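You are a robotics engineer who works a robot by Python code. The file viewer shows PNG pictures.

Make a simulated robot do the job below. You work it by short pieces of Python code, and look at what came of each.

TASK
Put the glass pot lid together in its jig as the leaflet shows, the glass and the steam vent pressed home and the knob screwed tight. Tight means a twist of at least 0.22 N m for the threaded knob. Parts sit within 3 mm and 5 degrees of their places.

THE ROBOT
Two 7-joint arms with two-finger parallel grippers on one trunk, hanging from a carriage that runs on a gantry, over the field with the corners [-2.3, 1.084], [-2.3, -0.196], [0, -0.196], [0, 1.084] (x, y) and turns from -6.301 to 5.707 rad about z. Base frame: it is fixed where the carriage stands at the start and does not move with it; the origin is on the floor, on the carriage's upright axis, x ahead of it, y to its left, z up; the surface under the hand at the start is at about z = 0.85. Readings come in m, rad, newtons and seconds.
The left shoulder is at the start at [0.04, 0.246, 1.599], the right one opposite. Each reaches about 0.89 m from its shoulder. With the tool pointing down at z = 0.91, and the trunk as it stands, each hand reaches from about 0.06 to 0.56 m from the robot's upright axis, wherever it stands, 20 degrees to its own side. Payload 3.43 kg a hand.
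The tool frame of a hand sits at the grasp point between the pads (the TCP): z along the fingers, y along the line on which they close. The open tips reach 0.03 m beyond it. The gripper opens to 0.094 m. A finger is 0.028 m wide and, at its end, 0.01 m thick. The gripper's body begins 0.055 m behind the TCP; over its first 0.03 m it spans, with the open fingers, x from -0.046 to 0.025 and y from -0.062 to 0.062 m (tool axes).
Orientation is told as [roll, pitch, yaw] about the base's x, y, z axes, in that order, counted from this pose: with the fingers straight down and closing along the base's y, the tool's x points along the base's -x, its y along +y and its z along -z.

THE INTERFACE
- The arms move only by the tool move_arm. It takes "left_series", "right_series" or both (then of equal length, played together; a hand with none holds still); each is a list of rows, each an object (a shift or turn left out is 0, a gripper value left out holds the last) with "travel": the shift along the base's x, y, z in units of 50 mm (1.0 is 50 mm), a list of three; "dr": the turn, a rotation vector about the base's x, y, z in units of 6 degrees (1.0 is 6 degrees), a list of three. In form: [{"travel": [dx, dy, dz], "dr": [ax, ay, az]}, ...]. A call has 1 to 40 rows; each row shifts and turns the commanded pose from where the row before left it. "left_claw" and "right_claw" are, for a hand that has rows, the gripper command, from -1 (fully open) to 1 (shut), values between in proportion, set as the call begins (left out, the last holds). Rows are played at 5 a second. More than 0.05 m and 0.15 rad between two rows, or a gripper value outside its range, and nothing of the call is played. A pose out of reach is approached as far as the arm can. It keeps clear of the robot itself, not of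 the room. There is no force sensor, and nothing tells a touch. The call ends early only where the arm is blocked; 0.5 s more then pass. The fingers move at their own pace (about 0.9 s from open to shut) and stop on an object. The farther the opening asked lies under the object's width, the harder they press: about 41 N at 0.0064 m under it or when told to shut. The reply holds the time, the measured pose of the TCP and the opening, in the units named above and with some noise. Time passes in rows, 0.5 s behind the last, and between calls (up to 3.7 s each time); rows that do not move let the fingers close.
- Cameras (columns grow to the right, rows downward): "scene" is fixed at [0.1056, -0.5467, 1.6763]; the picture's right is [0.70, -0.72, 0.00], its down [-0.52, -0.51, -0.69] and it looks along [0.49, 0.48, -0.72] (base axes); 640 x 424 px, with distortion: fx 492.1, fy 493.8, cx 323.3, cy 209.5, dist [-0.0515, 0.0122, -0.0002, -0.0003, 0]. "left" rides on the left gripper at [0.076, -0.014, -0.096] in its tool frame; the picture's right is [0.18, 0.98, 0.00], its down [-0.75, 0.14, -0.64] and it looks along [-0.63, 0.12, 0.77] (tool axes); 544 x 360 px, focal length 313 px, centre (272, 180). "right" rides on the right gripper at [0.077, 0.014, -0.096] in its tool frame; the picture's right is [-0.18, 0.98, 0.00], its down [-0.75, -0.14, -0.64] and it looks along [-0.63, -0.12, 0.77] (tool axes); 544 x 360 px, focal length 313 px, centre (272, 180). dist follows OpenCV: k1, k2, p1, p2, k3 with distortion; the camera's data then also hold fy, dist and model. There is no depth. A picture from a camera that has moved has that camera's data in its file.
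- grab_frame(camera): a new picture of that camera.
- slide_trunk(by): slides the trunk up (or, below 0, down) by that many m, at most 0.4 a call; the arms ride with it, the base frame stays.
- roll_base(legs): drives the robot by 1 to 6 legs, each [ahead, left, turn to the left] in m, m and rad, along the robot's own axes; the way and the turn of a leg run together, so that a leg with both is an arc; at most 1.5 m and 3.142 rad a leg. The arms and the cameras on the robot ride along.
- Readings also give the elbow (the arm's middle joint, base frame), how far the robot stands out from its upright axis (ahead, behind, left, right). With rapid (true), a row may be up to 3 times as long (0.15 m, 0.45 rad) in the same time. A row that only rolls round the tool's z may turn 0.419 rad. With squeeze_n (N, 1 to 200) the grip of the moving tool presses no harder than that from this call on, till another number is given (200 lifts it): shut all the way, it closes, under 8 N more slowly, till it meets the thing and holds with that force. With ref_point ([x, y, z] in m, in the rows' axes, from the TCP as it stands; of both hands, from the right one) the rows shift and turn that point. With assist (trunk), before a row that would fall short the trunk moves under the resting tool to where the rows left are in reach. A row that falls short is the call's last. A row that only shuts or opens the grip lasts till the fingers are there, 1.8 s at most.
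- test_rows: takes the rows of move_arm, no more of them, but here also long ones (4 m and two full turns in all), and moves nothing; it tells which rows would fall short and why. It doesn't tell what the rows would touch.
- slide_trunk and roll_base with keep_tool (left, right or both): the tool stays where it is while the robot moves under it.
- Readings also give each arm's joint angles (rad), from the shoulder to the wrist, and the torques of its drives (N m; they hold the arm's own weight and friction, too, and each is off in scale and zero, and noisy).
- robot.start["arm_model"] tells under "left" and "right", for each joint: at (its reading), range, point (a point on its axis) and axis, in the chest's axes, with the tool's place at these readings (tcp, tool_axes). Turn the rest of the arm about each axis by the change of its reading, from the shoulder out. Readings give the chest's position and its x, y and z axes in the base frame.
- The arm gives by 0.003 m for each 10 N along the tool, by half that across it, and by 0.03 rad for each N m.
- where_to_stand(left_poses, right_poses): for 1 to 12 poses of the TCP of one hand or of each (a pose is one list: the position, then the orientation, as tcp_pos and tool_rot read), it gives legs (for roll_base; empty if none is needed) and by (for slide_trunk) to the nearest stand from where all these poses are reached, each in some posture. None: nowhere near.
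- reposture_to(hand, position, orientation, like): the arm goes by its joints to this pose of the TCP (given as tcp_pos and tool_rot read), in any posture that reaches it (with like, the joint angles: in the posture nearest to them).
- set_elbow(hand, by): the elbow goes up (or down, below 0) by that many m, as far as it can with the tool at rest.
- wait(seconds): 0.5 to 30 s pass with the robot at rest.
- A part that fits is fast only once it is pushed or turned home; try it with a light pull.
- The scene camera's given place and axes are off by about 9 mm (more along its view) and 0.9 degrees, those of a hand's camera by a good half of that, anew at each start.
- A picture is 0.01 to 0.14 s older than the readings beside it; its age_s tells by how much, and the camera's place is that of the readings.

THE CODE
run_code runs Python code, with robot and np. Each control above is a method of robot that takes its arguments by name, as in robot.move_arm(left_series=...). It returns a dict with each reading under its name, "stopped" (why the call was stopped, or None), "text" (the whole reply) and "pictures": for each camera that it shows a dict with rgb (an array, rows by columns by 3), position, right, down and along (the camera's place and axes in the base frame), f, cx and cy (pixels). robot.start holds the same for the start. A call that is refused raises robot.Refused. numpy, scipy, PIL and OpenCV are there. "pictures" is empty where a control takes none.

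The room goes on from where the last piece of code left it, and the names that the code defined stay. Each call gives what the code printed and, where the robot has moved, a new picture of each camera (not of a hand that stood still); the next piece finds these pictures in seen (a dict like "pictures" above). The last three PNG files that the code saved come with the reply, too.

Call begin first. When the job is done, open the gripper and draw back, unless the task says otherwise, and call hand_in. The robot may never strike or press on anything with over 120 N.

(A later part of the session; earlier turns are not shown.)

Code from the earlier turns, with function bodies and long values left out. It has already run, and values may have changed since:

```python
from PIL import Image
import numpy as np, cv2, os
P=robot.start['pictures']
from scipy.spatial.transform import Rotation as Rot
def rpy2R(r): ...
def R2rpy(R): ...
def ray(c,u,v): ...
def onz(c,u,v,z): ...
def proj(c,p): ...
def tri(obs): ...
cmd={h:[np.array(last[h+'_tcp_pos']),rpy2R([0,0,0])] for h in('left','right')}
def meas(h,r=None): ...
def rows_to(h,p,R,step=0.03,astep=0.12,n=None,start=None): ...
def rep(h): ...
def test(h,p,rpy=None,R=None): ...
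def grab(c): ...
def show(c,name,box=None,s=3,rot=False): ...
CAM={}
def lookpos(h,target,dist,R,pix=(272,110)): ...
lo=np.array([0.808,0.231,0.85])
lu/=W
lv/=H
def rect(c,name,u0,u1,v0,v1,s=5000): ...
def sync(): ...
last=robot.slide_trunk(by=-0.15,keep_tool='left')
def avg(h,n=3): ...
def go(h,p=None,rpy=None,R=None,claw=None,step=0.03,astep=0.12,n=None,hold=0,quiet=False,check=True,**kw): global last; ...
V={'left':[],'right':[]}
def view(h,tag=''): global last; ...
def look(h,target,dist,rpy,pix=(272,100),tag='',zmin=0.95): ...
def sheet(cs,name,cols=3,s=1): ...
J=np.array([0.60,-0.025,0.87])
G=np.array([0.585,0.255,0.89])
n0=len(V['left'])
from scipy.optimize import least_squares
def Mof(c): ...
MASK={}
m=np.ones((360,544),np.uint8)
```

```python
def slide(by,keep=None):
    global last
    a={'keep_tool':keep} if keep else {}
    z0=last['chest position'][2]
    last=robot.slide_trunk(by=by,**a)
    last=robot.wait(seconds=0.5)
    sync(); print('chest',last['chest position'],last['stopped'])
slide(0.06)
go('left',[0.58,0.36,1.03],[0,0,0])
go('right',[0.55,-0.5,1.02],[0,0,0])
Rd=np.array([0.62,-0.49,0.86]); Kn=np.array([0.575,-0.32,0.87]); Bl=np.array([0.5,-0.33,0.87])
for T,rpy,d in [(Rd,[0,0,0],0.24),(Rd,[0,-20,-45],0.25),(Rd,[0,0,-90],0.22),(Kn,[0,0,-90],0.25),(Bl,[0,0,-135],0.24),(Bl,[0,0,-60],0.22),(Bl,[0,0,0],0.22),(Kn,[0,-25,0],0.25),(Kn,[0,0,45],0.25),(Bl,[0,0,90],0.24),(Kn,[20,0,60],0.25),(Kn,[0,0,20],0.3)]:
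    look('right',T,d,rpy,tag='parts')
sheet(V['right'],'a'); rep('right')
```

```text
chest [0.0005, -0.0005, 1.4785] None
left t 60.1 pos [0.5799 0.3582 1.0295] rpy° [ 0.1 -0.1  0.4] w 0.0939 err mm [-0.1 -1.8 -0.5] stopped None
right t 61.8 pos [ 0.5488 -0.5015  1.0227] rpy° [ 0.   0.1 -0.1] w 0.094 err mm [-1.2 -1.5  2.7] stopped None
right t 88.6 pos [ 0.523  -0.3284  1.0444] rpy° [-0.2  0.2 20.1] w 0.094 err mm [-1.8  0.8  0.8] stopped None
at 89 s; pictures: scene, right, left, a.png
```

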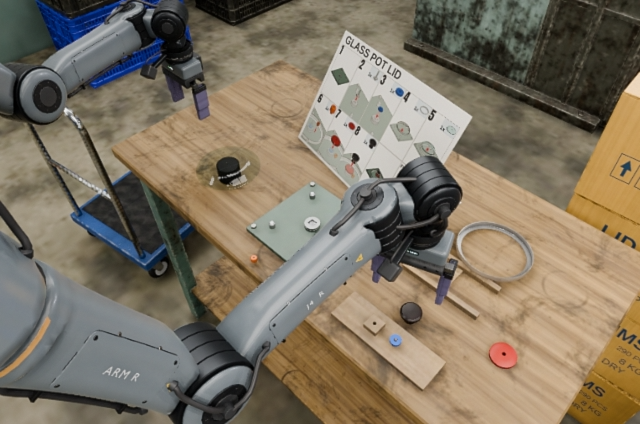

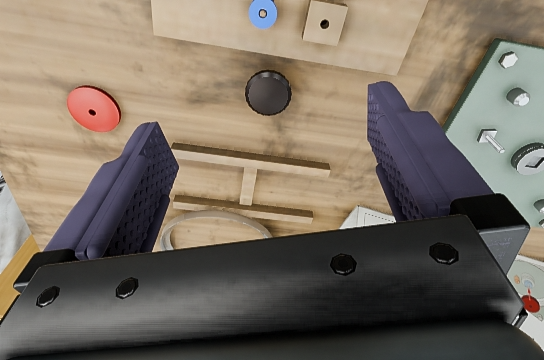

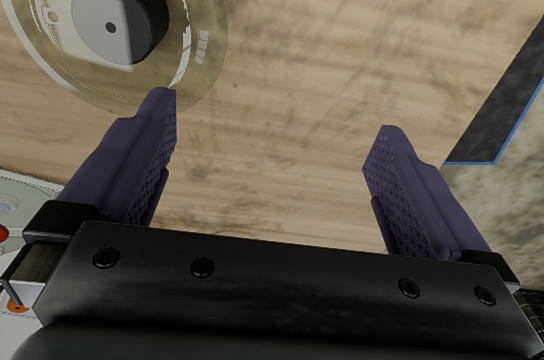

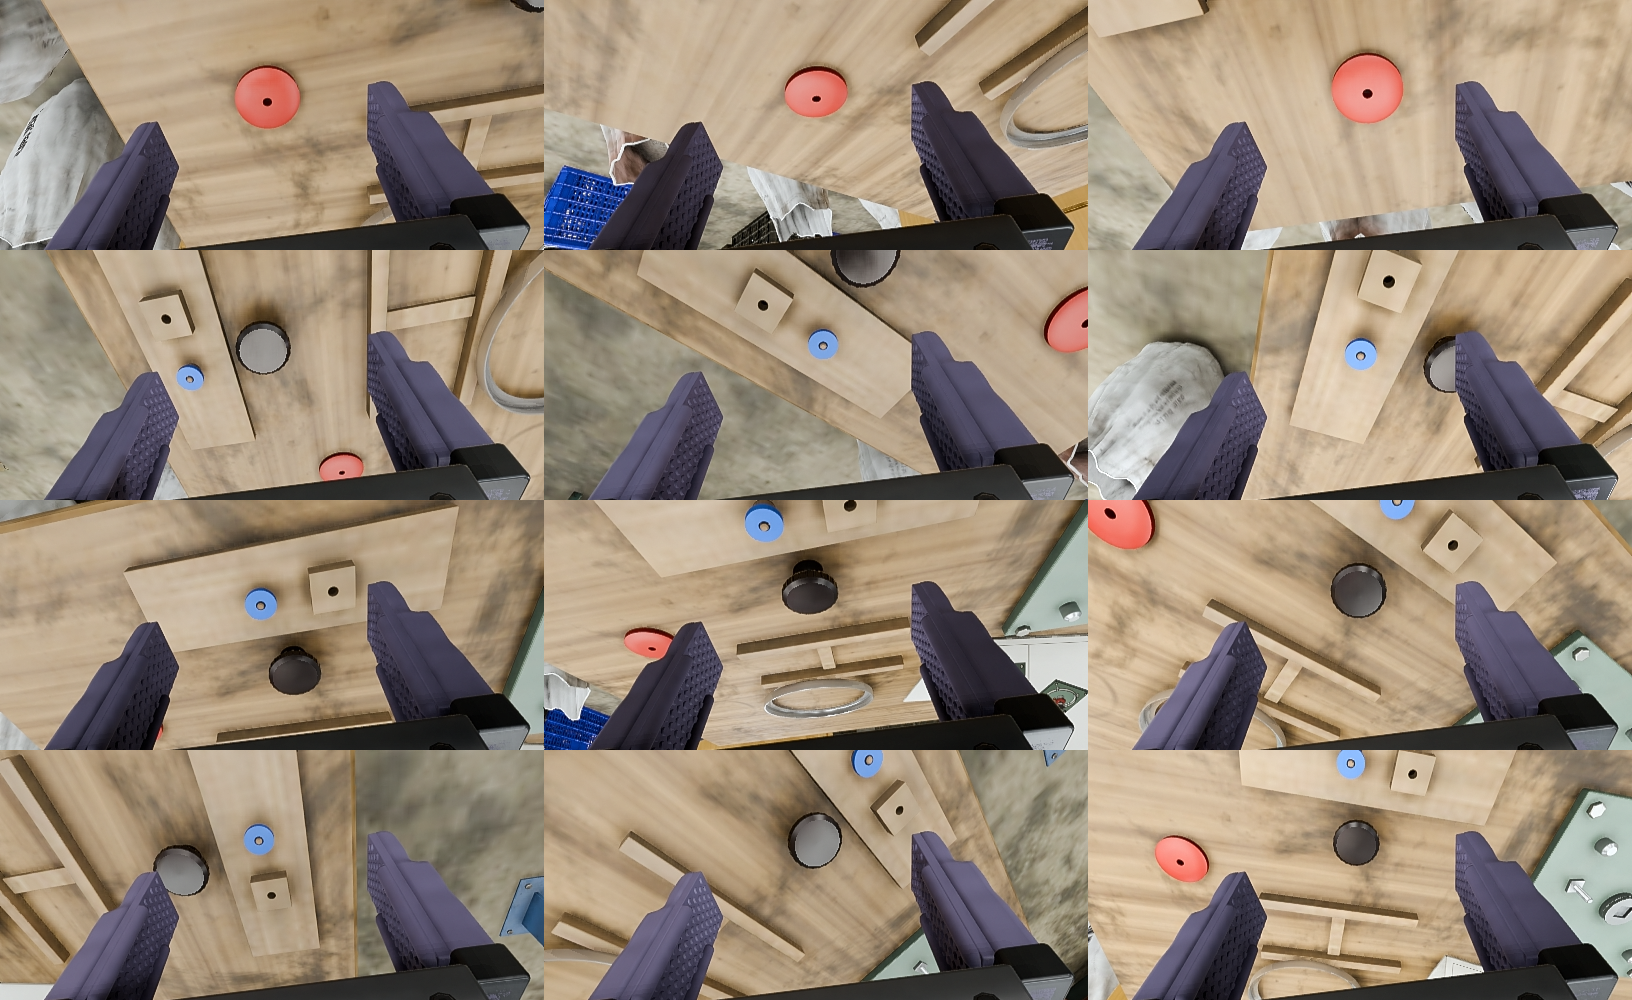

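```python
n0=len(V['right'])
Rg=np.array([0.82,-0.36,0.86]); Vn=np.array([0.452,-0.012,0.86])
for T,rpy,d in [(Rg,[0,-20,0],0.28),(Rg,[0,-30,-30],0.26),(Rg,[0,-25,0],0.23),(Kn,[0,0,30],0.27),(J,[0,0,45],0.24),(J,[0,0,90],0.24),(J,[0,-20,60],0.26),(J,[0,0,0],0.22),(J,[0,0,-45],0.25),(Vn,[0,0,0],0.21),(Vn,[0,0,60],0.21),(Vn,[0,-25,90],0.23)]:
    look('right',T,d,rpy,tag='r2')
sheet(V['right'][n0:],'a'); rep('right')
```

```text
skip [0, -30, -30] right hand would fall short: row 4 (row 4: the arm is stretched; short by 0.008 m and 0.07 rad; the last pose is in reach with the trunk moved by -0.15 m; with assist the robot looks for a place from 
skip [0, -25, 0] right hand would fall short: row 1, 2 (row 1: the arm is stretched; short by 0.022 m and 0.035 rad; the last pose is in reach with the trunk moved by -0.1 m; with assist the robot looks for a place fr
right t 113.3 pos [ 0.4479 -0.0771  0.9531] rpy° [  0.1 -25.1  89.8] w 0.094 err mm [-1.1  0.1  1.6] stopped None
at 113 s; pictures: scene, right, a.png
```

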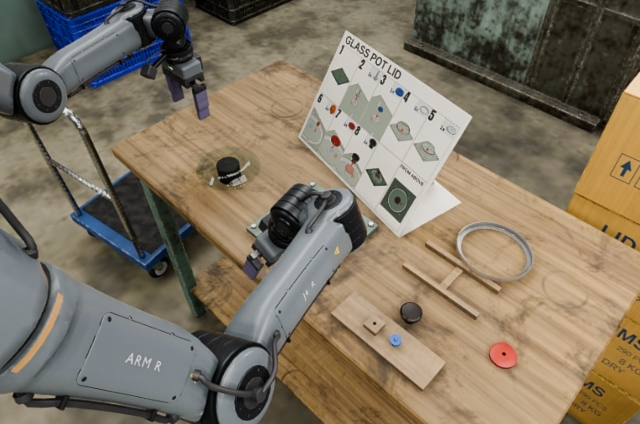

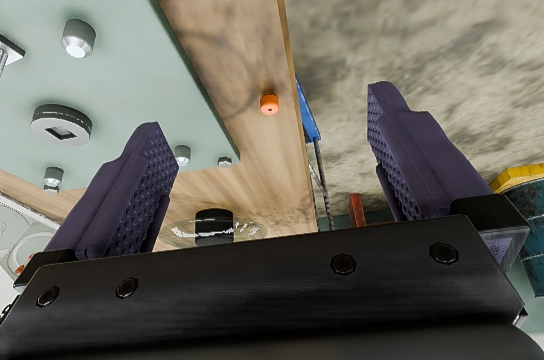

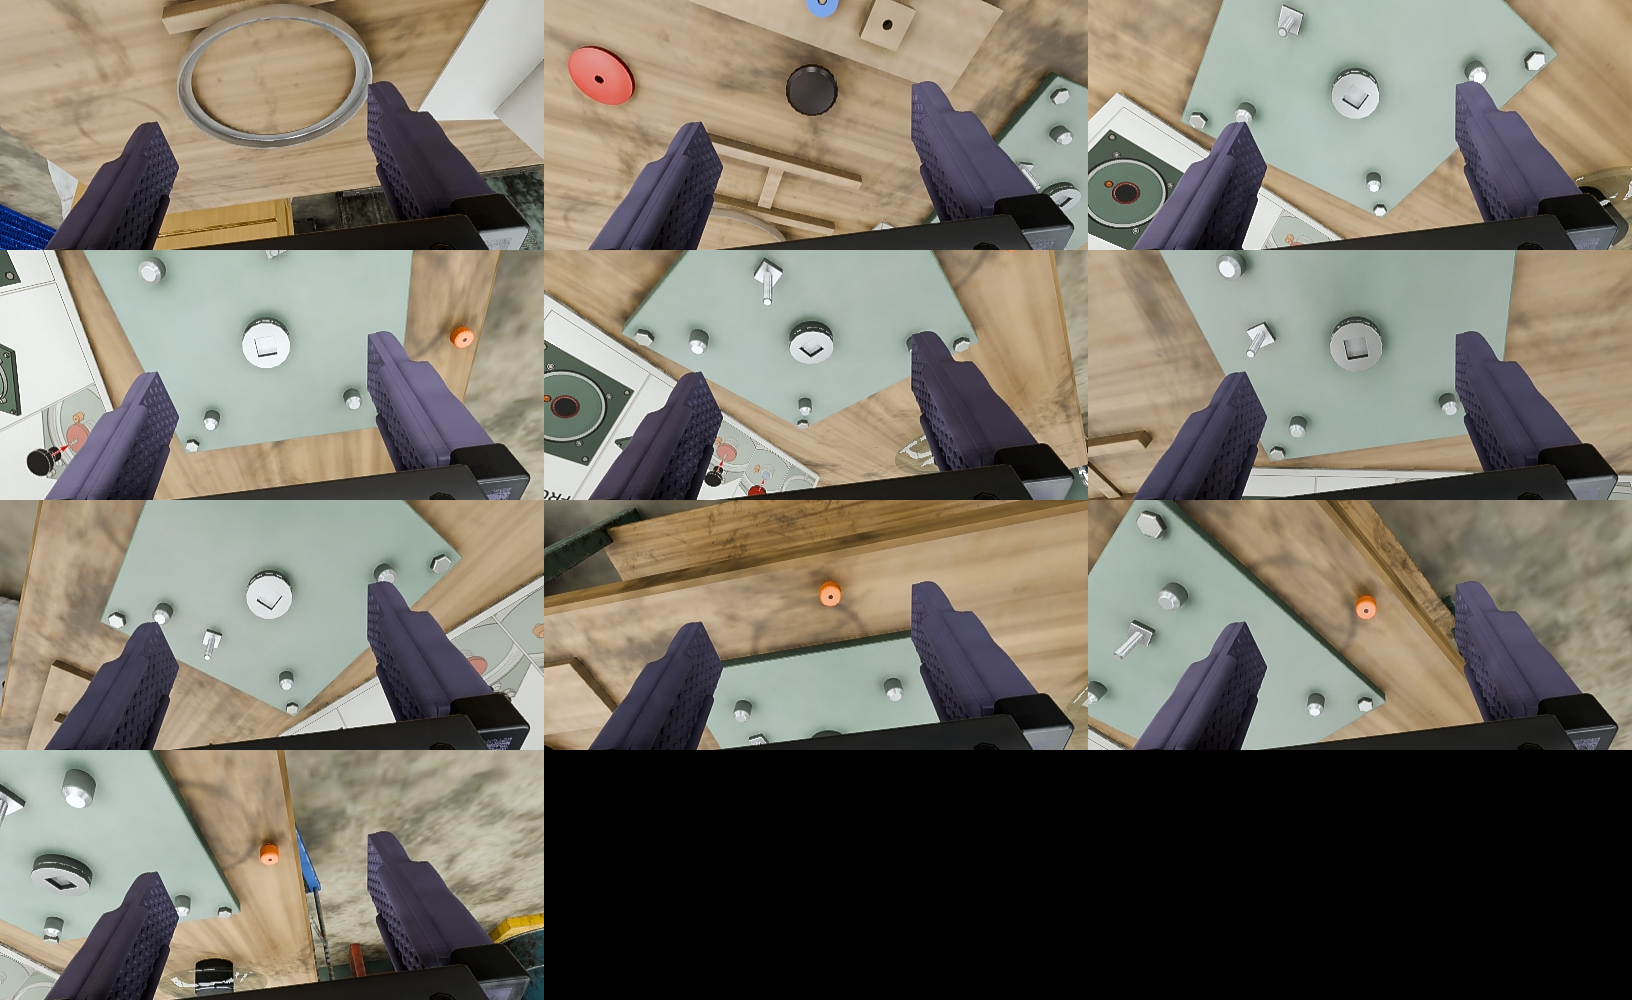

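```python
import time
NOM={}
for h in V:
    t=np.mean([c['R'].T@(c['position']-c['tcp']) for c in V[h]],0)
    M=Rot.from_matrix([c['R'].T@Mof(c) for c in V[h]]).mean().as_matrix()
    NOM[h]=(t,M); print(h,t,M)
def toolpose(c):
    t,M=NOM[c['h']]
    Rc=Rot.from_matrix(Mof(c)@M.T); R=Rot.from_matrix([Rc.as_matrix(),c['R']]).mean().as_matrix()
    return (c['tcp']+c['position']-R@t)/2,R
HE={h:np.zeros(6) for h in V}
def mkcam(c,d=np.zeros(6),he=None,f=312.7):
    he=HE[c['h']] if he is None else he
    if 'tp' not in c: c['tp']=toolpose(c)
    p,R=c['tp']; p=p+d[:3]; R=Rot.from_rotvec(d[3:]).as_matrix()@R
    t,M=NOM[c['h']]; M2=R@M@Rot.from_rotvec(he[3:]).as_matrix()
    return dict(position=p+R@(t+he[:3]),right=M2[:,0],down=M2[:,1],along=M2[:,2],f=f,cx=271.5,cy=179.5,rgb=c['rgb'],h=c['h'],p=p,R=R)
ALL=V['left']+V['right']
def gray(c):
    return cv2.cvtColor(c['rgb'],cv2.COLOR_RGB2GRAY).astype(np.float32)
# occluders (boxes) on the table
OCC=[((0.49,-0.145,0.85),(0.72,0.09,0.885)),((0.50,0.17,0.85),(0.68,0.35,0.90)),((0.44,-0.025,0.85),(0.47,0.005,0.87)),
     ((0.46,-0.45,0.85),(0.55,-0.19,0.865)),((0.545,-0.35,0.85),(0.61,-0.29,0.89)),((0.59,-0.52,0.85),(0.655,-0.455,0.86)),
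     ((0.645,-0.43,0.85),(0.76,-0.21,0.865)),((0.73,-0.45,0.85),(0.91,-0.27,0.868)),((0.71,-0.19,0.85),(1.0,0.03,0.9)),((0.75,0.03,0.85),(1.0,0.24,0.9))]
def occmask(o,Q):
    ok=np.ones(len(Q),bool); d=o-Q
    for a,b in OCC:
        with np.errstate(divide='ignore',invalid='ignore'):
            t1=(np.array(a)-Q)/d; t2=(np.array(b)-Q)/d
        tn=np.minimum(t1,t2).max(1); tf=np.maximum(t1,t2).min(1)
        ok&=~((tf>=np.maximum(tn,0))&(tn<1))
    return ok
PL={'table':dict(o=np.array([0.44,-0.58,0.85]),u=np.array([1.,0,0]),v=np.array([0,1.,0]),W=0.56,H=1.1,res=0.001),
    'leaf':dict(o=lo+0.005*lu+0.005*lv,u=lu,v=lv,W=0.41,H=0.29,res=0.0008)}
def rectify(cam,pl,name):
    U,Vv=np.meshgrid(np.arange(0,pl['W'],pl['res']),np.arange(0,pl['H'],pl['res']))
    Q=pl['o']+U.reshape(-1,1)*pl['u']+Vv.reshape(-1,1)*pl['v']
    q=proj(cam,Q).astype(np.float32); mx,my=q[:,0].reshape(U.shape),q[:,1].reshape(U.shape)
    g=cv2.remap(np.log(gray(cam)+20),mx,my,cv2.INTER_CUBIC); m=cv2.remap(MASK[cam['h']],mx,my,cv2.INTER_NEAREST)>0
    d=cam['position']-Q; dist=np.linalg.norm(d,axis=1); n=np.cross(pl['u'],pl['v'])
    ok=(-d@cam['along']>0.05)&((d@n)/dist>0.35)&(dist<0.55)&m.ravel()
    if name=='table': ok[ok]=occmask(cam['position'],Q[ok]+[0,0,1e-4])
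    m=ok.reshape(U.shape); mf=m.astype(np.float32)
    lp=lambda s: cv2.GaussianBlur(g*mf,(0,0),s)/(cv2.GaussianBlur(mf,(0,0),s)+1e-6)
    return ((lp(1.2)-lp(6))*mf).astype(np.float32),m
def match(cams,search=12,half=16,pairs=None,names=('table','leaf')):
    out=[]
    for name in names:
        pl=PL[name]; RR=[rectify(c,pl,name) for c in cams]
        ER=[cv2.erode(m.astype(np.uint8),np.ones((2*half+3,2*half+3),np.uint8),borderValue=0) for g,m in RR]
        for i in range(len(cams)):
            if not ER[i].any(): continue
            for j in range(i+1,len(cams)):
                if pairs is not None and not pairs(i,j): continue
                mm=ER[i]&ER[j]
                if mm.sum()<20: continue
                pts=cv2.goodFeaturesToTrack(RR[i][0],14,0.05,16,mask=mm,blockSize=21)
                if pts is None: continue
                for x,y in pts[:,0].astype(int):
                    T=RR[i][0][y-half:y+half+1,x-half:x+half+1]; s=half+search
                    if y<s or x<s or y+s>=mm.shape[0] or x+s>=mm.shape[1]: continue
                    r=cv2.matchTemplate(RR[j][0][y-s:y+s+1,x-s:x+s+1],T,cv2.TM_CCOEFF_NORMED)
                    b,a=np.unravel_index(r.argmax(),r.shape)
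                    if r[b,a]<0.8 or min(a,b)<1 or max(a,b)>=2*search: continue
                    g=np.array([r[b,a+1]-r[b,a-1],r[b+1,a]-r[b-1,a]])/2
                    Hs=np.array([[r[b,a+1]+r[b,a-1]-2*r[b,a],0],[0,r[b+1,a]+r[b-1,a]-2*r[b,a]]]); Hs[0,1]=Hs[1,0]=(r[b+1,a+1]+r[b-1,a-1]-r[b+1,a-1]-r[b-1,a+1])/4
                    if np.linalg.eigvalsh(-Hs)[0]<0.02: continue
                    d=np.array([a,b])-search-np.linalg.solve(Hs,g)
                    Q1=pl['o']+pl['res']*(x*pl['u']+y*pl['v']); Q2=Q1+pl['res']*(d[0]*pl['u']+d[1]*pl['v'])
                    out.append((name,i,j,*proj(cams[i],Q1),*proj(cams[j],Q2),r[b,a]))
    return out
t0=time.time()
DD=np.zeros((len(ALL),6))
cams=[mkcam(c) for c in ALL]
MT=match(cams,search=14); print(len(MT),time.time()-t0)
import collections
print(collections.Counter([m[0] for m in MT])); cnt=collections.Counter([m[1] for m in MT]+[m[2] for m in MT]); print([cnt[i] for i in range(len(ALL))])
```

```text
left [ 0.0761 -0.0143 -0.096 ] [[ 0.1844 -0.7536 -0.631 ]
 [ 0.9828  0.1418  0.1179]
 [ 0.0006 -0.6419  0.7668]]
right [ 0.0764  0.0146 -0.0966] [[-0.1839 -0.7538 -0.6309]
 [ 0.983  -0.1408 -0.1182]
 [ 0.0003 -0.6419  0.7668]]
200 9.46122431755066
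Counter({'table': 164, 'leaf': 36})
[9, 7, 6, 8, 13, 3, 24, 7, 6, 16, 15, 4, 21, 18, 9, 17, 2, 11, 18, 18, 13, 11, 13, 24, 10, 15, 19, 10, 28, 3, 3, 13, 1, 1, 2, 1, 1]
at 113 s; pictures: none, as the robot has not moved
```

```python
import inspect
def match(cams,search=12,half=16,pairs=None,names=('table','leaf'),thr=0.75):
    out=[]
    for name in names:
        pl=PL[name]; RR=[rectify(c,pl,name) for c in cams]
        ER=[cv2.erode(m.astype(np.uint8),np.ones((2*half+3,2*half+3),np.uint8),borderValue=0) for g,m in RR]
        for i in range(len(cams)):
            if not ER[i].any(): continue
            for j in range(i+1,len(cams)):
                if pairs is not None and not pairs(i,j): continue
                mm=ER[i]&ER[j]
                if mm.sum()<20: continue
                pts=cv2.goodFeaturesToTrack(RR[i][0],20,0.02,14,mask=mm,blockSize=15)
                if pts is None: continue
                for x,y in pts[:,0].astype(int):
                    T=RR[i][0][y-half:y+half+1,x-half:x+half+1]; s=half+search
                    if y<s or x<s or y+s>=mm.shape[0] or x+s>=mm.shape[1]: continue
                    r=cv2.matchTemplate(RR[j][0][y-s:y+s+1,x-s:x+s+1],T,cv2.TM_CCOEFF_NORMED)
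                    b,a=np.unravel_index(r.argmax(),r.shape)
                    if r[b,a]<thr or min(a,b)<1 or max(a,b)>=2*search: continue
                    g=np.array([r[b,a+1]-r[b,a-1],r[b+1,a]-r[b-1,a]])/2
                    Hs=np.array([[r[b,a+1]+r[b,a-1]-2*r[b,a],0],[0,r[b+1,a]+r[b-1,a]-2*r[b,a]]]); Hs[0,1]=Hs[1,0]=(r[b+1,a+1]+r[b-1,a-1]-r[b+1,a-1]-r[b-1,a+1])/4
                    ev,E=np.linalg.eigh(-Hs)
                    if ev[0]<0.003: continue
                    dd=np.linalg.solve(Hs,g)
                    if np.abs(dd).max()>1.5: continue
                    d=np.array([a,b])-search-dd
                    Q1=pl['o']+pl['res']*(x*pl['u']+y*pl['v']); Q2=Q1+pl['res']*(d[0]*pl['u']+d[1]*pl['v'])
                    sig=np.sqrt(0.15**2+0.04*(1-r[b,a])/ev)*pl['res']
                    Wt=(E/sig).T@np.array([pl['u'],pl['v']])
                    out.append((name,i,j,np.r_[proj(cams[i],Q1),proj(cams[j],Q2)],Wt))
    return out
def camarr(cams):
    return np.array([c['position'] for c in cams]),np.array([Mof(c) for c in cams])
def planehit(O,Ms,idx,uv,o,n,f):
    d=np.einsum('nij,nj->ni',Ms[idx],np.c_[(uv-[271.5,179.5])/f,np.ones(len(uv))])
    return O[idx]+d*(((o-O[idx])@n)/(d@n))[:,None]
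def BA(MT,extra=None,x0=None,nx=0,xe0=None):
    N=len(ALL); grp={n:[np.array([m[k] for m in MT if m[0]==n]) for k in(1,2,3,4)] for n in set(m[0] for m in MT)}
    TP=np.array([c['tp'][0] for c in ALL]); TR=np.array([c['tp'][1] for c in ALL]); hi=np.array([c['h']=='right' for c in ALL]).astype(int)
    NT=np.array([NOM['left'][0],NOM['right'][0]]); NM=np.array([NOM['left'][1],NOM['right'][1]])
    def cams_(x):
        he=x[:12].reshape(2,6); D=x[17:17+6*N].reshape(N,6)
        R=Rot.from_rotvec(D[:,3:]).as_matrix()@TR
        O=TP+D[:,:3]+np.einsum('nij,nj->ni',R,(NT+he[:,:3])[hi]); Ms=R@(NM@Rot.from_rotvec(he[:,3:]).as_matrix())[hi]
        return O,Ms,D,he
    def f(x):
        O,Ms,D,he=cams_(x); res=[]; foc=312.7+x[16]*1000
        for n,(I,Jx,UV,Wt) in grp.items():
            pl=PL[n]; nn=np.cross(pl['u'],pl['v'])
            if n=='table': o=pl['o']+nn*x[12]
            else: o=pl['o']+nn*x[13]; nn=nn+x[14]*pl['u']+x[15]*pl['v']
            e=np.einsum('nij,nj->ni',Wt,planehit(O,Ms,I,UV[:,:2],o,nn,foc)-planehit(O,Ms,Jx,UV[:,2:],o,nn,foc)).ravel()
            res.append(np.sign(e)*np.sqrt(4*np.log1p(e*e/4))*0.7)
        if extra: res.append(extra(O,Ms,foc,x[17+6*N:]))
        res+= [D[:,:3].ravel()/0.0004,D[:,3:].ravel()/0.0008,he[:,:3].ravel()/0.005,he[:,3:].ravel()/0.01,[x[16]/0.0003],x[12:16]/0.05]
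        return np.concatenate(res)
    x=np.zeros(17+6*N+nx) if x0 is None else x0
    s=least_squares(f,x,x_scale=0.001,max_nfev=25)
    x=s.x; cov=np.linalg.pinv(s.jac.T@s.jac); sd=np.sqrt(np.diag(cov))
    print('cost',s.cost,len(s.fun)); print('he',(x[:12]*1000).round(2).reshape(2,6)); print('sd',(sd[:12]*1000).round(2).reshape(2,6)); print('planes,f',(x[12:17]*1000).round(2),(sd[12:17]*1000).round(2))
    D=x[17:17+6*N].reshape(N,6); print('D rms',(D.std(0)*1000).round(2))
    return x,sd
def applyx(x):
    global cams
    HE['left']=x[:6].copy(); HE['right']=x[6:12].copy(); D=x[17:17+6*len(ALL)].reshape(-1,6)
    cams=[mkcam(c,d) for c,d in zip(ALL,D)]
    PL['table']['o']=PL['table']['o']+[0,0,x[12]]; pl=PL['leaf']; nn=np.cross(pl['u'],pl['v']); pl['o']=pl['o']+nn*x[13]
    n2=nn+x[14]*pl['u']+x[15]*pl['v']; n2/=np.linalg.norm(n2); u=pl['u']-n2*(n2@pl['u']); pl['u']=u/np.linalg.norm(u); pl['v']=np.cross(n2,pl['u']); x[12:16]=0
t0=time.time()
MT=match(cams,search=14,half=14); print(len(MT))
X,sd=BA(MT); applyx(X); print(time.time()-t0)
MT=match(cams,search=4,half=12,thr=0.7); print(len(MT))
X,sd=BA(MT,x0=X); applyx(X); print(time.time()-t0,PL['table']['o'])
cnt=collections.Counter([m[1] for m in MT]+[m[2] for m in MT]); print([cnt[i] for i in range(len(ALL))])
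```

```text
542
cost 171.89636536212853 1323
he [[ 1.33 -3.8  -4.85 -3.61  3.87  6.17]
 [-1.46  3.3  -2.79 -3.5  -0.82  1.75]]
sd [[0.23 0.28 0.44 0.55 0.75 0.45]
 [0.2  0.17 0.42 0.48 0.52 0.37]]
planes,f [ 1.    9.6  -3.51  1.42  0.01] [0.39 0.43 1.15 3.71 0.2 ]
D rms [0.26 0.28 0.34 0.3  0.25 0.42]
11.459511280059814
931
cost 238.78397163275832 2101
he [[ 1.37 -3.72 -4.97 -3.48  3.58  6.28]
 [-1.43  3.39 -2.91 -3.42 -1.13  1.74]]
sd [[0.17 0.18 0.4  0.37 0.49 0.37]
 [0.15 0.13 0.39 0.33 0.39 0.32]]
planes,f [ 0.03  0.02  0.25 -0.95  0.1 ] [0.37 0.33 0.77 2.55 0.14]
D rms [0.29 0.29 0.36 0.42 0.3  0.59]
22.80628228187561 [ 0.44  -0.58   0.851]
[48, 25, 29, 29, 56, 22, 104, 45, 32, 56, 53, 40, 58, 46, 34, 67, 56, 59, 60, 40, 45, 64, 81, 101, 52, 86, 91, 34, 98, 19, 15, 68, 43, 34, 25, 19, 28]
at 113 s; pictures: none, as the robot has not moved
```

```python
def vis(c,q,margin=3):
    q=np.atleast_2d(q); ok=(q[:,0]>margin)&(q[:,0]<c['rgb'].shape[1]-1-margin)&(q[:,1]>margin)&(q[:,1]<c['rgb'].shape[0]-1-margin)
    m=c.get('mask',MASK.get(c.get('h')))
    if m is not None: ok[ok]=m[q[ok,1].round().astype(int),q[ok,0].round().astype(int)]>0
    return ok
def crops(cs,center,rad,name,curves=None,size=320,cols=5,need=True):
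    ims=[]
    for k,c in enumerate(cs):
        d=(np.array(center)-c['position'])@c['along']
        if d<0.02: continue
        q=proj(c,center)
        if need and not vis(c,q)[0]: continue
        r=rad*c['f']/d; s=size/(2*r)
        A=np.array([[s,0,size/2-s*q[0]],[0,s,size/2-s*q[1]]])
        im=cv2.warpAffine(c['rgb'],A,(size,size),flags=cv2.INTER_CUBIC)
        if curves is not None:
            for cv_ in (curves(c) if callable(curves) else curves):
                pp=np.atleast_2d(proj(c,cv_))*s+A[:,2]
                for a in pp: cv2.circle(im,tuple((a*8).round().astype(int)),8,(255,0,0),-1,cv2.LINE_AA,3)
        cv2.putText(im,str(k),(3,16),0,0.6,(255,255,0),2)
        ims.append(im)
    cols=min(cols,len(ims))
    while len(ims)%cols: ims.append(np.zeros_like(ims[0]))
    Image.fromarray(np.vstack([np.hstack(ims[i:i+cols]) for i in range(0,len(ims),cols)])).save(name+'.png')
def circ(c,r,n=48,nrm=None):
    a=np.linspace(0,2*np.pi,n,endpoint=False); P_=np.c_[np.cos(a),np.sin(a),0*a]*r
    if nrm is not None:
        nrm=np.array(nrm)/np.linalg.norm(nrm); P_=Rot.align_vectors([nrm],[[0,0,1]])[0].apply(P_)
    return np.array(c)+P_
def square(c,s,yaw,n=8):
    t=(np.arange(n)+0.5)/n-0.5; h=np.ones(n)*0.5
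    P_=np.vstack([np.c_[h,t],np.c_[-t,h],np.c_[-h,-t],np.c_[t,-h]])*s
    return np.array(c)+Rot.from_euler('z',yaw).apply(np.c_[P_,np.zeros(len(P_))])
def rectz(c,ctr,half,size=320):
    g=(np.arange(size)-size/2)*2*half/size; Y,Xx=np.meshgrid(-g,-g)
    q=proj(c,np.c_[Xx.ravel(),Y.ravel(),0*Xx.ravel()]+ctr).astype(np.float32)
    return cv2.remap(c['rgb'],q[:,0].reshape(size,size),q[:,1].reshape(size,size),cv2.INTER_CUBIC)
b=tri([(cams[0],276,88),(cams[2],272,102),(cams[8],274.5,99.5),(cams[6],271.5,101)]); print(b)
crops(cams,b[0],0.025,'a',[circ(b[0],0.017)])
s=tri([(cams[0],186.5,58.5),(cams[2],238,178),(cams[6],193,92),(cams[4],211,145)]); print(s)
crops(cams,s[0]-[0,0,0.014],0.025,'b',[s[0]])
```

```text
(array([ 0.5998, -0.0251,  0.8751]), [array([0.3, 0.2]), array([-0.2, -0.4]), array([-0.,  0.]), array([-0.6,  0.1])])
(array([ 0.5827, -0.0885,  0.8931]), [array([0.2, 1. ]), array([-0. , -0.5]), array([-0.5,  0.4]), array([-0.7, -0.5])])
at 113 s; pictures: a.png, b.png
```

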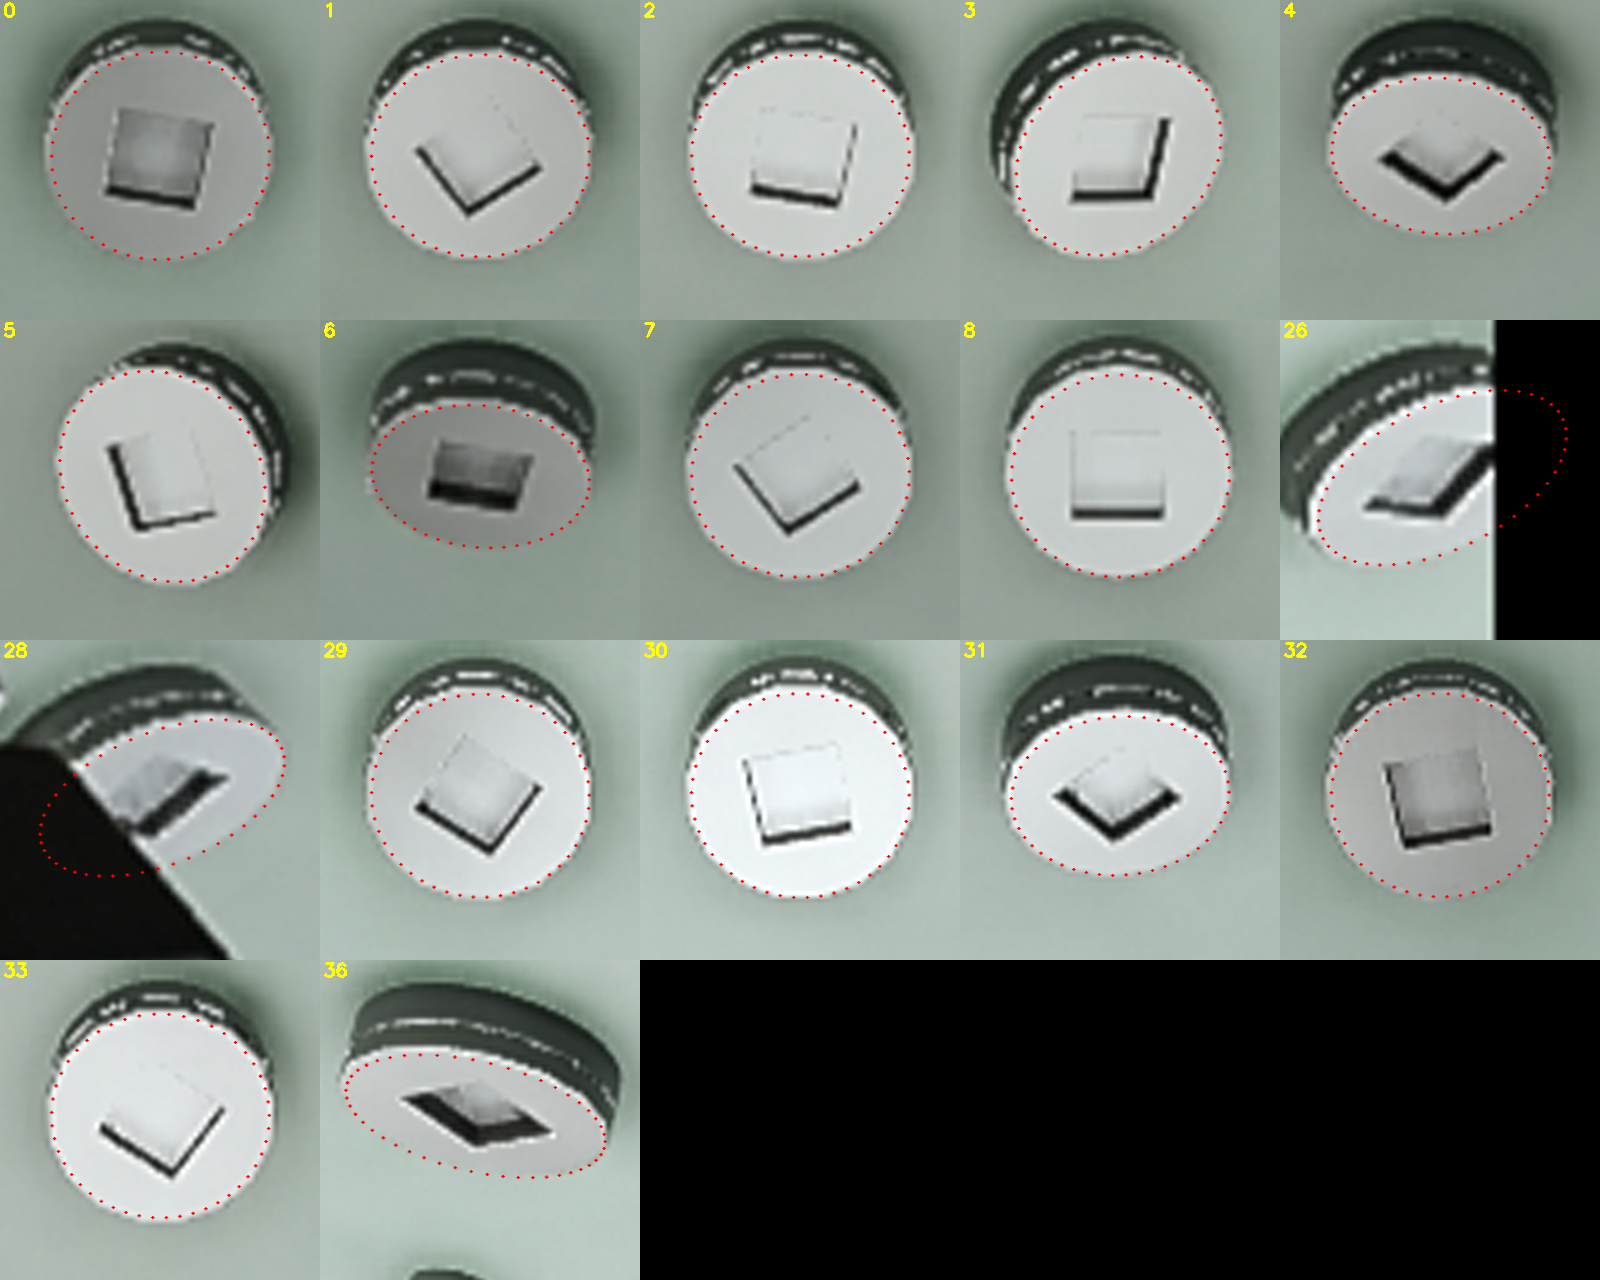

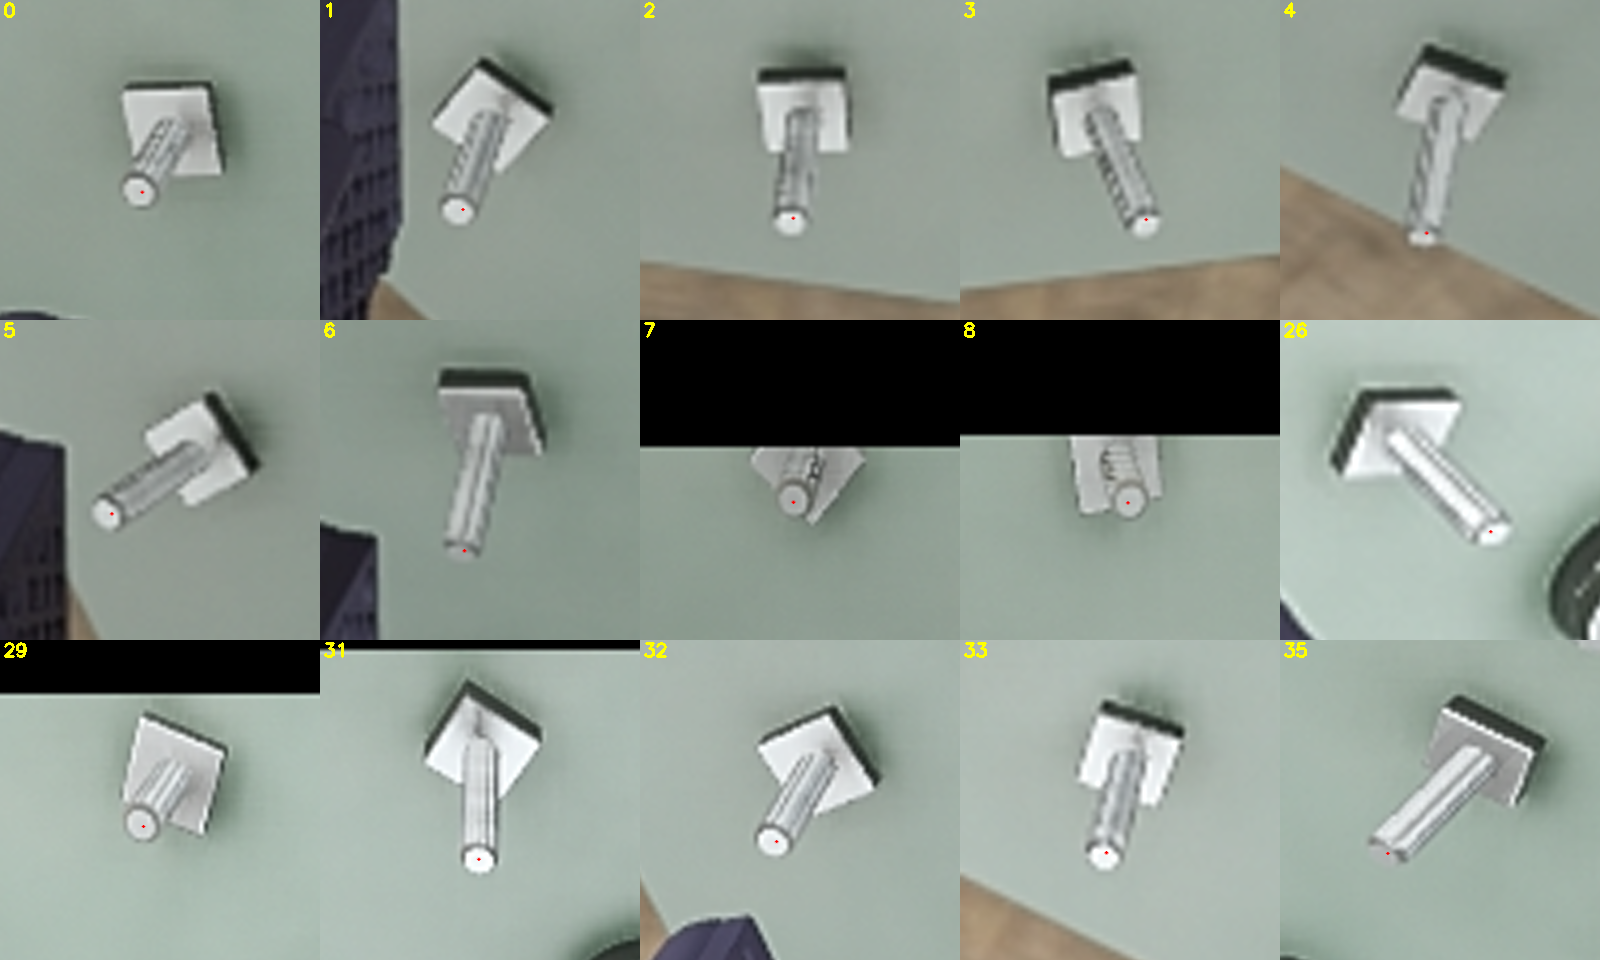

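```python
def edgefit(cs,model,x0,search=(3,2,1.5),prior=None,thr=6,sign=0,verbose=True,score=None):
    # model(x,c)-> list of closed curves (Nx3) or (curve,keepmask)
    x=np.array(x0,float); x00=x.copy()
    def pts(x,c):
        out=[];T=[];K=[]
        for cv_ in model(x,c):
            k=None
            if isinstance(cv_,tuple): cv_,k=cv_
            out.append(cv_); d1=np.roll(cv_,-1,0)-cv_; d0=cv_-np.roll(cv_,1,0)
            n1=np.linalg.norm(d1,axis=1);n0=np.linalg.norm(d0,axis=1)
            T.append(np.where((np.abs(n1-n0)<0.05*n1)[:,None],d0+d1,np.where((n1>n0)[:,None],d1,d0)))
            K.append(np.ones(len(cv_),bool) if k is None else k)
        return np.vstack(out),np.vstack(T),np.concatenate(K)
    for s in search:
        obs=[]
        for c in cs:
            Q,T,K=pts(x,c); K=K&(((Q-c['position'])@c['along'])>0.02)
            q=proj(c,Q); t=proj(c,Q+T*0.01)-q; t/=np.linalg.norm(t,axis=1)[:,None]+1e-12; n=np.c_[-t[:,1],t[:,0]]
            K&=vis(c,q,3+s)
            if K.sum()<3: continue
            ss=np.arange(-s-0.5,s+0.51,0.25); im=(c['rgb'].astype(np.float32) if score is None else score(c['rgb'].astype(np.float32)))
            pr=0
            for o in(-0.7,0,0.7):
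                g=(q[:,None]+ss[None,:,None]*n[:,None]+o*t[:,None]).astype(np.float32)
                pr=pr+cv2.remap(im,g[...,0],g[...,1],cv2.INTER_CUBIC)/3
            gr=pr[:,4:]-pr[:,:-4]; s2=ss[2:-2]
            gr=np.linalg.norm(gr,axis=2) if gr.ndim==3 else (np.abs(gr) if sign==0 else gr*sign)
            k=gr.argmax(1); K&=(gr.max(1)>thr)&(k>0)&(k<len(s2)-1)
            k=np.clip(k,1,len(s2)-2); ar=np.arange(len(k)); a,b,cc=gr[ar,k-1],gr[ar,k],gr[ar,k+1]
            off=s2[k]+0.25*0.5*(a-cc)/(a-2*b+cc-1e-9)
            if K.sum(): obs.append((c,K,(q+off[:,None]*n)[K],n[K]))
        def f(x):
            r=[((np.atleast_2d(proj(c,pts(x,c)[0][K]))-e)*n).sum(1) for c,K,e,n in obs]
            if prior is not None: r.append((x-x00)/np.array(prior)*0.4)
            return np.concatenate(r)
        so=least_squares(f,x,loss='cauchy',f_scale=0.5,x_scale=0.001); x=so.x
    if verbose: print('fit',x.round(5),'n',len(so.fun),'med',np.median(np.abs(so.fun)).round(2))
    return x
jc=[c for c in cams if vis(c,proj(c,b[0]),30)[0] and np.linalg.norm(c['position']-b[0])<0.3]
boss=edgefit(jc,lambda x,c:[circ(x[:3],x[3])],[0.6,-0.025,0.875,0.0175])
def plate(x,c):
    return [square([x[0],x[1],x[2]],x[3],x[4],20)]
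pl_=edgefit(jc,plate,[0.6,-0.025,0.862,0.212,0.0],search=(12,8,4,2),thr=15); print(np.degrees(pl_[4]))
crops(jc,b[0],0.16,'a',plate(pl_,None),size=400,cols=4)
def farside(Q,ctr,c): return ((Q-ctr)[:,:2]@(c['position']-ctr)[:2])<0
ims=[rectz(c,boss[:3],0.02,400) for c in jc]
im=np.median(ims,0).astype(np.uint8)
im2=np.median([rectz(c,np.array([0.5827,-0.0885,0.866]),0.02,400) for c in [cams[i] for i in(0,1,2,3,4,5,6,29,31,32,33)]],0).astype(np.uint8)
Image.fromarray(np.hstack([im,im2])).resize((1600,800)).save('b.png')
```

```text
fit [ 0.6    -0.0254  0.8743  0.0177] n 713 med 0.15
fit [ 0.6001 -0.0255  0.862   0.2089  0.0012] n 603 med 0.23
0.06877953254195517
at 113 s; pictures: a.png, b.png
```

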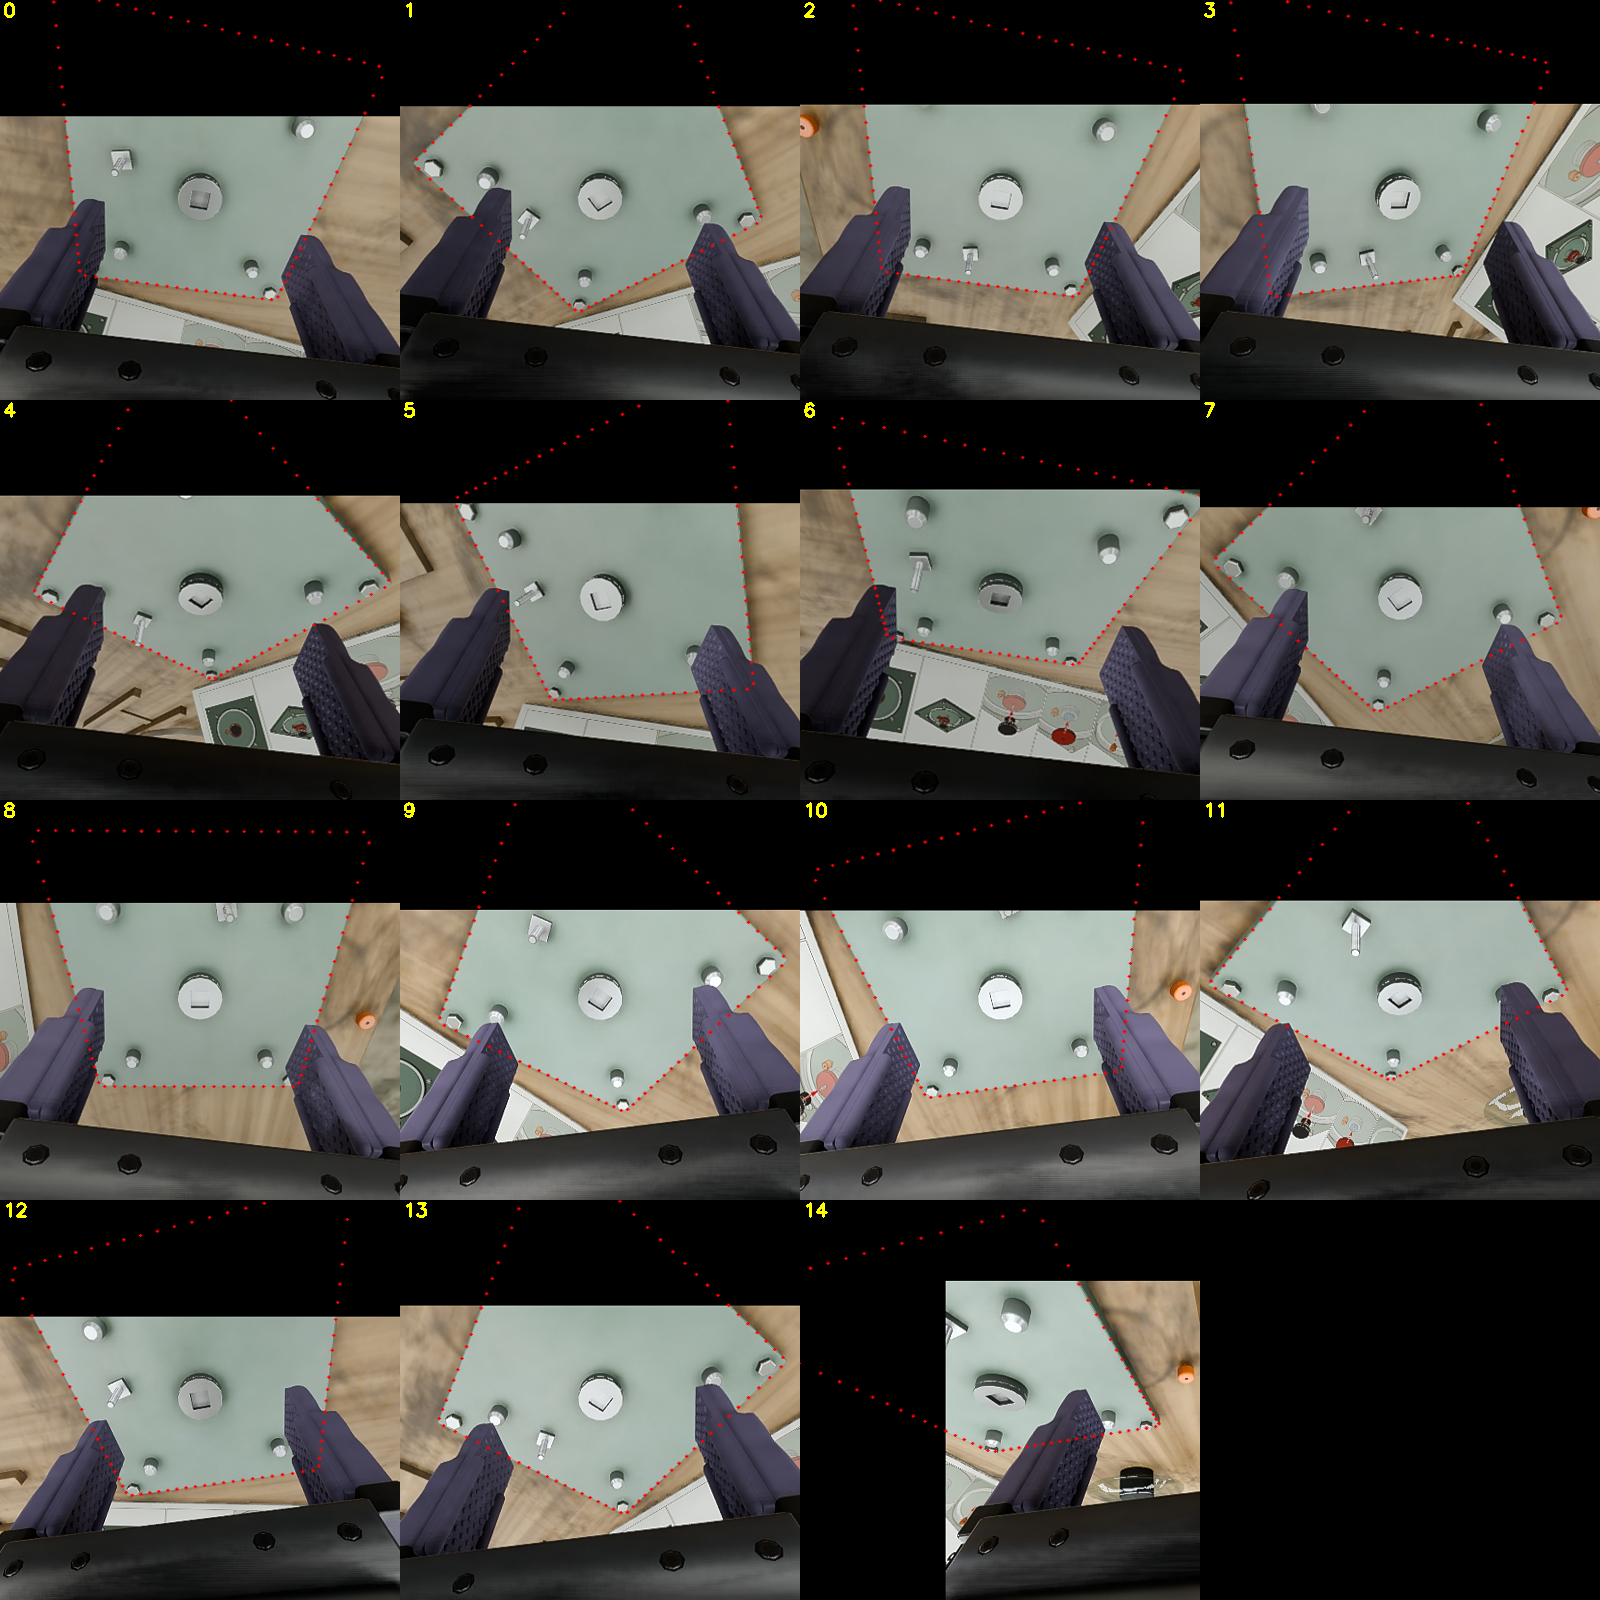

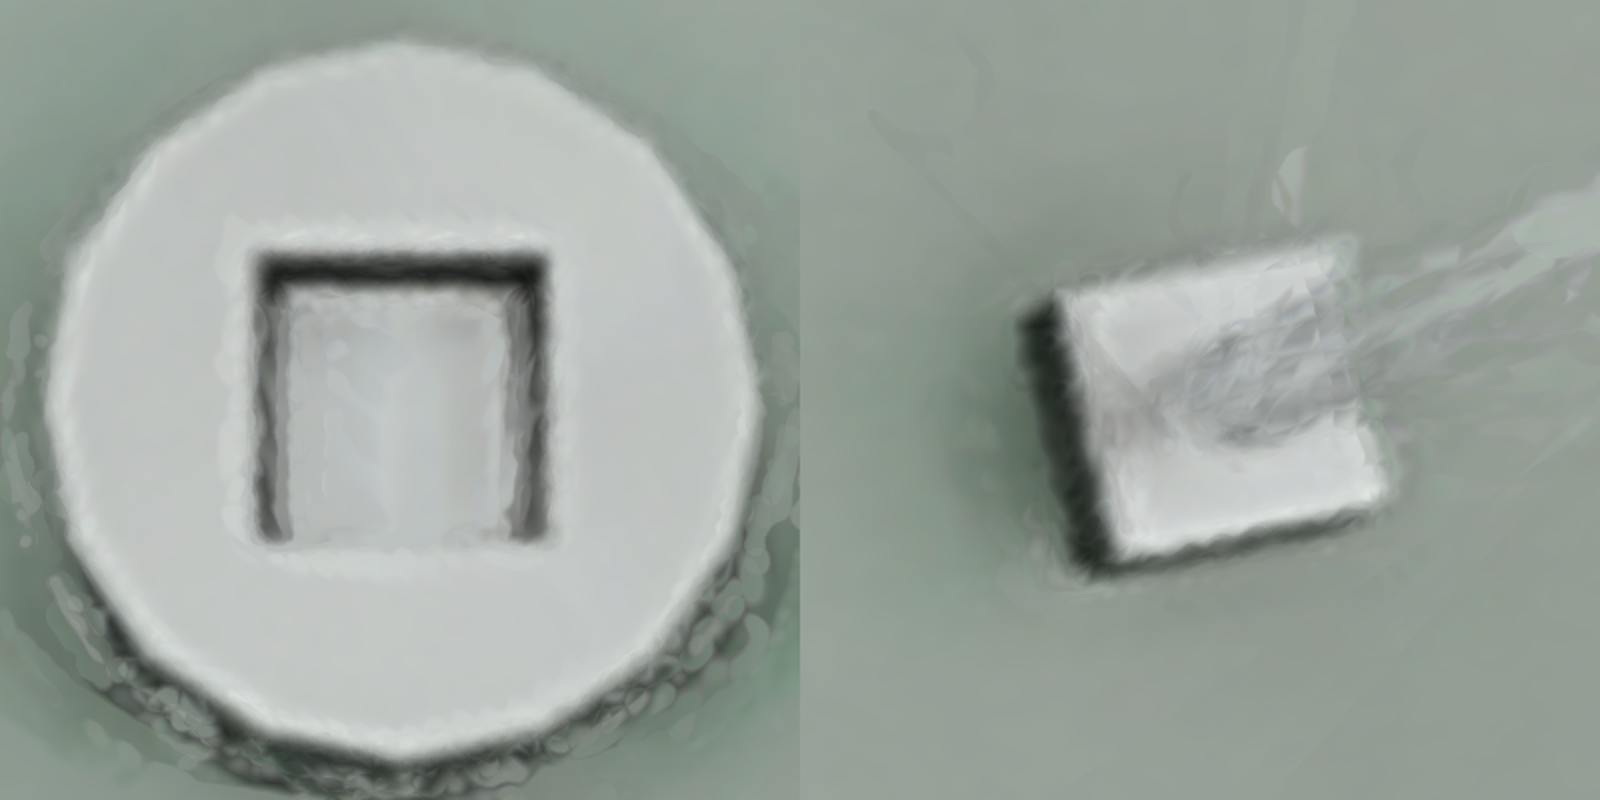

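```python
JC=np.array([0.6,-0.0254,0.862])
sc=[cams[i] for i in(0,1,2,3,4,5,6,26,29,31,32,33,35)]
def screwm(x,c):
    return [square([x[0],x[1],x[2]],x[3],x[4],6),circ([x[0],x[1],x[5]],0.0023,12)]
scr=edgefit(sc,screwm,[0.5827,-0.0887,0.866,0.014,0.21,0.8935],search=(2,1.5,1.2),thr=15); print(np.degrees(scr[4]))
crops(sc,[scr[0],scr[1],0.878],0.022,'a',screwm(scr,None)+[square([scr[0],scr[1],0.862],scr[3],scr[4],3)])
def pins(x,c):
    return [circ([JC[0]+a*x[0],JC[1]+b*x[0],x[1]],x[2],12) for a in(-1,1) for b in(-1,1)]
pn=edgefit(jc,pins,[0.062,0.877,0.004],search=(3,2,1.5),thr=10)
crops(cams,[JC[0]-pn[0],JC[1]+pn[0],0.87],0.015,'b',pins(pn,0)+[circ([JC[0]-pn[0],JC[1]+pn[0],0.862],0.007,24)])
```

```text
fit [ 0.5823 -0.0888  0.8675  0.0136  0.2154  0.8941] n 433 med 0.19
12.343122476058006
fit [0.0628 0.8778 0.0043] n 465 med 0.16
at 113 s; pictures: a.png, b.png
```

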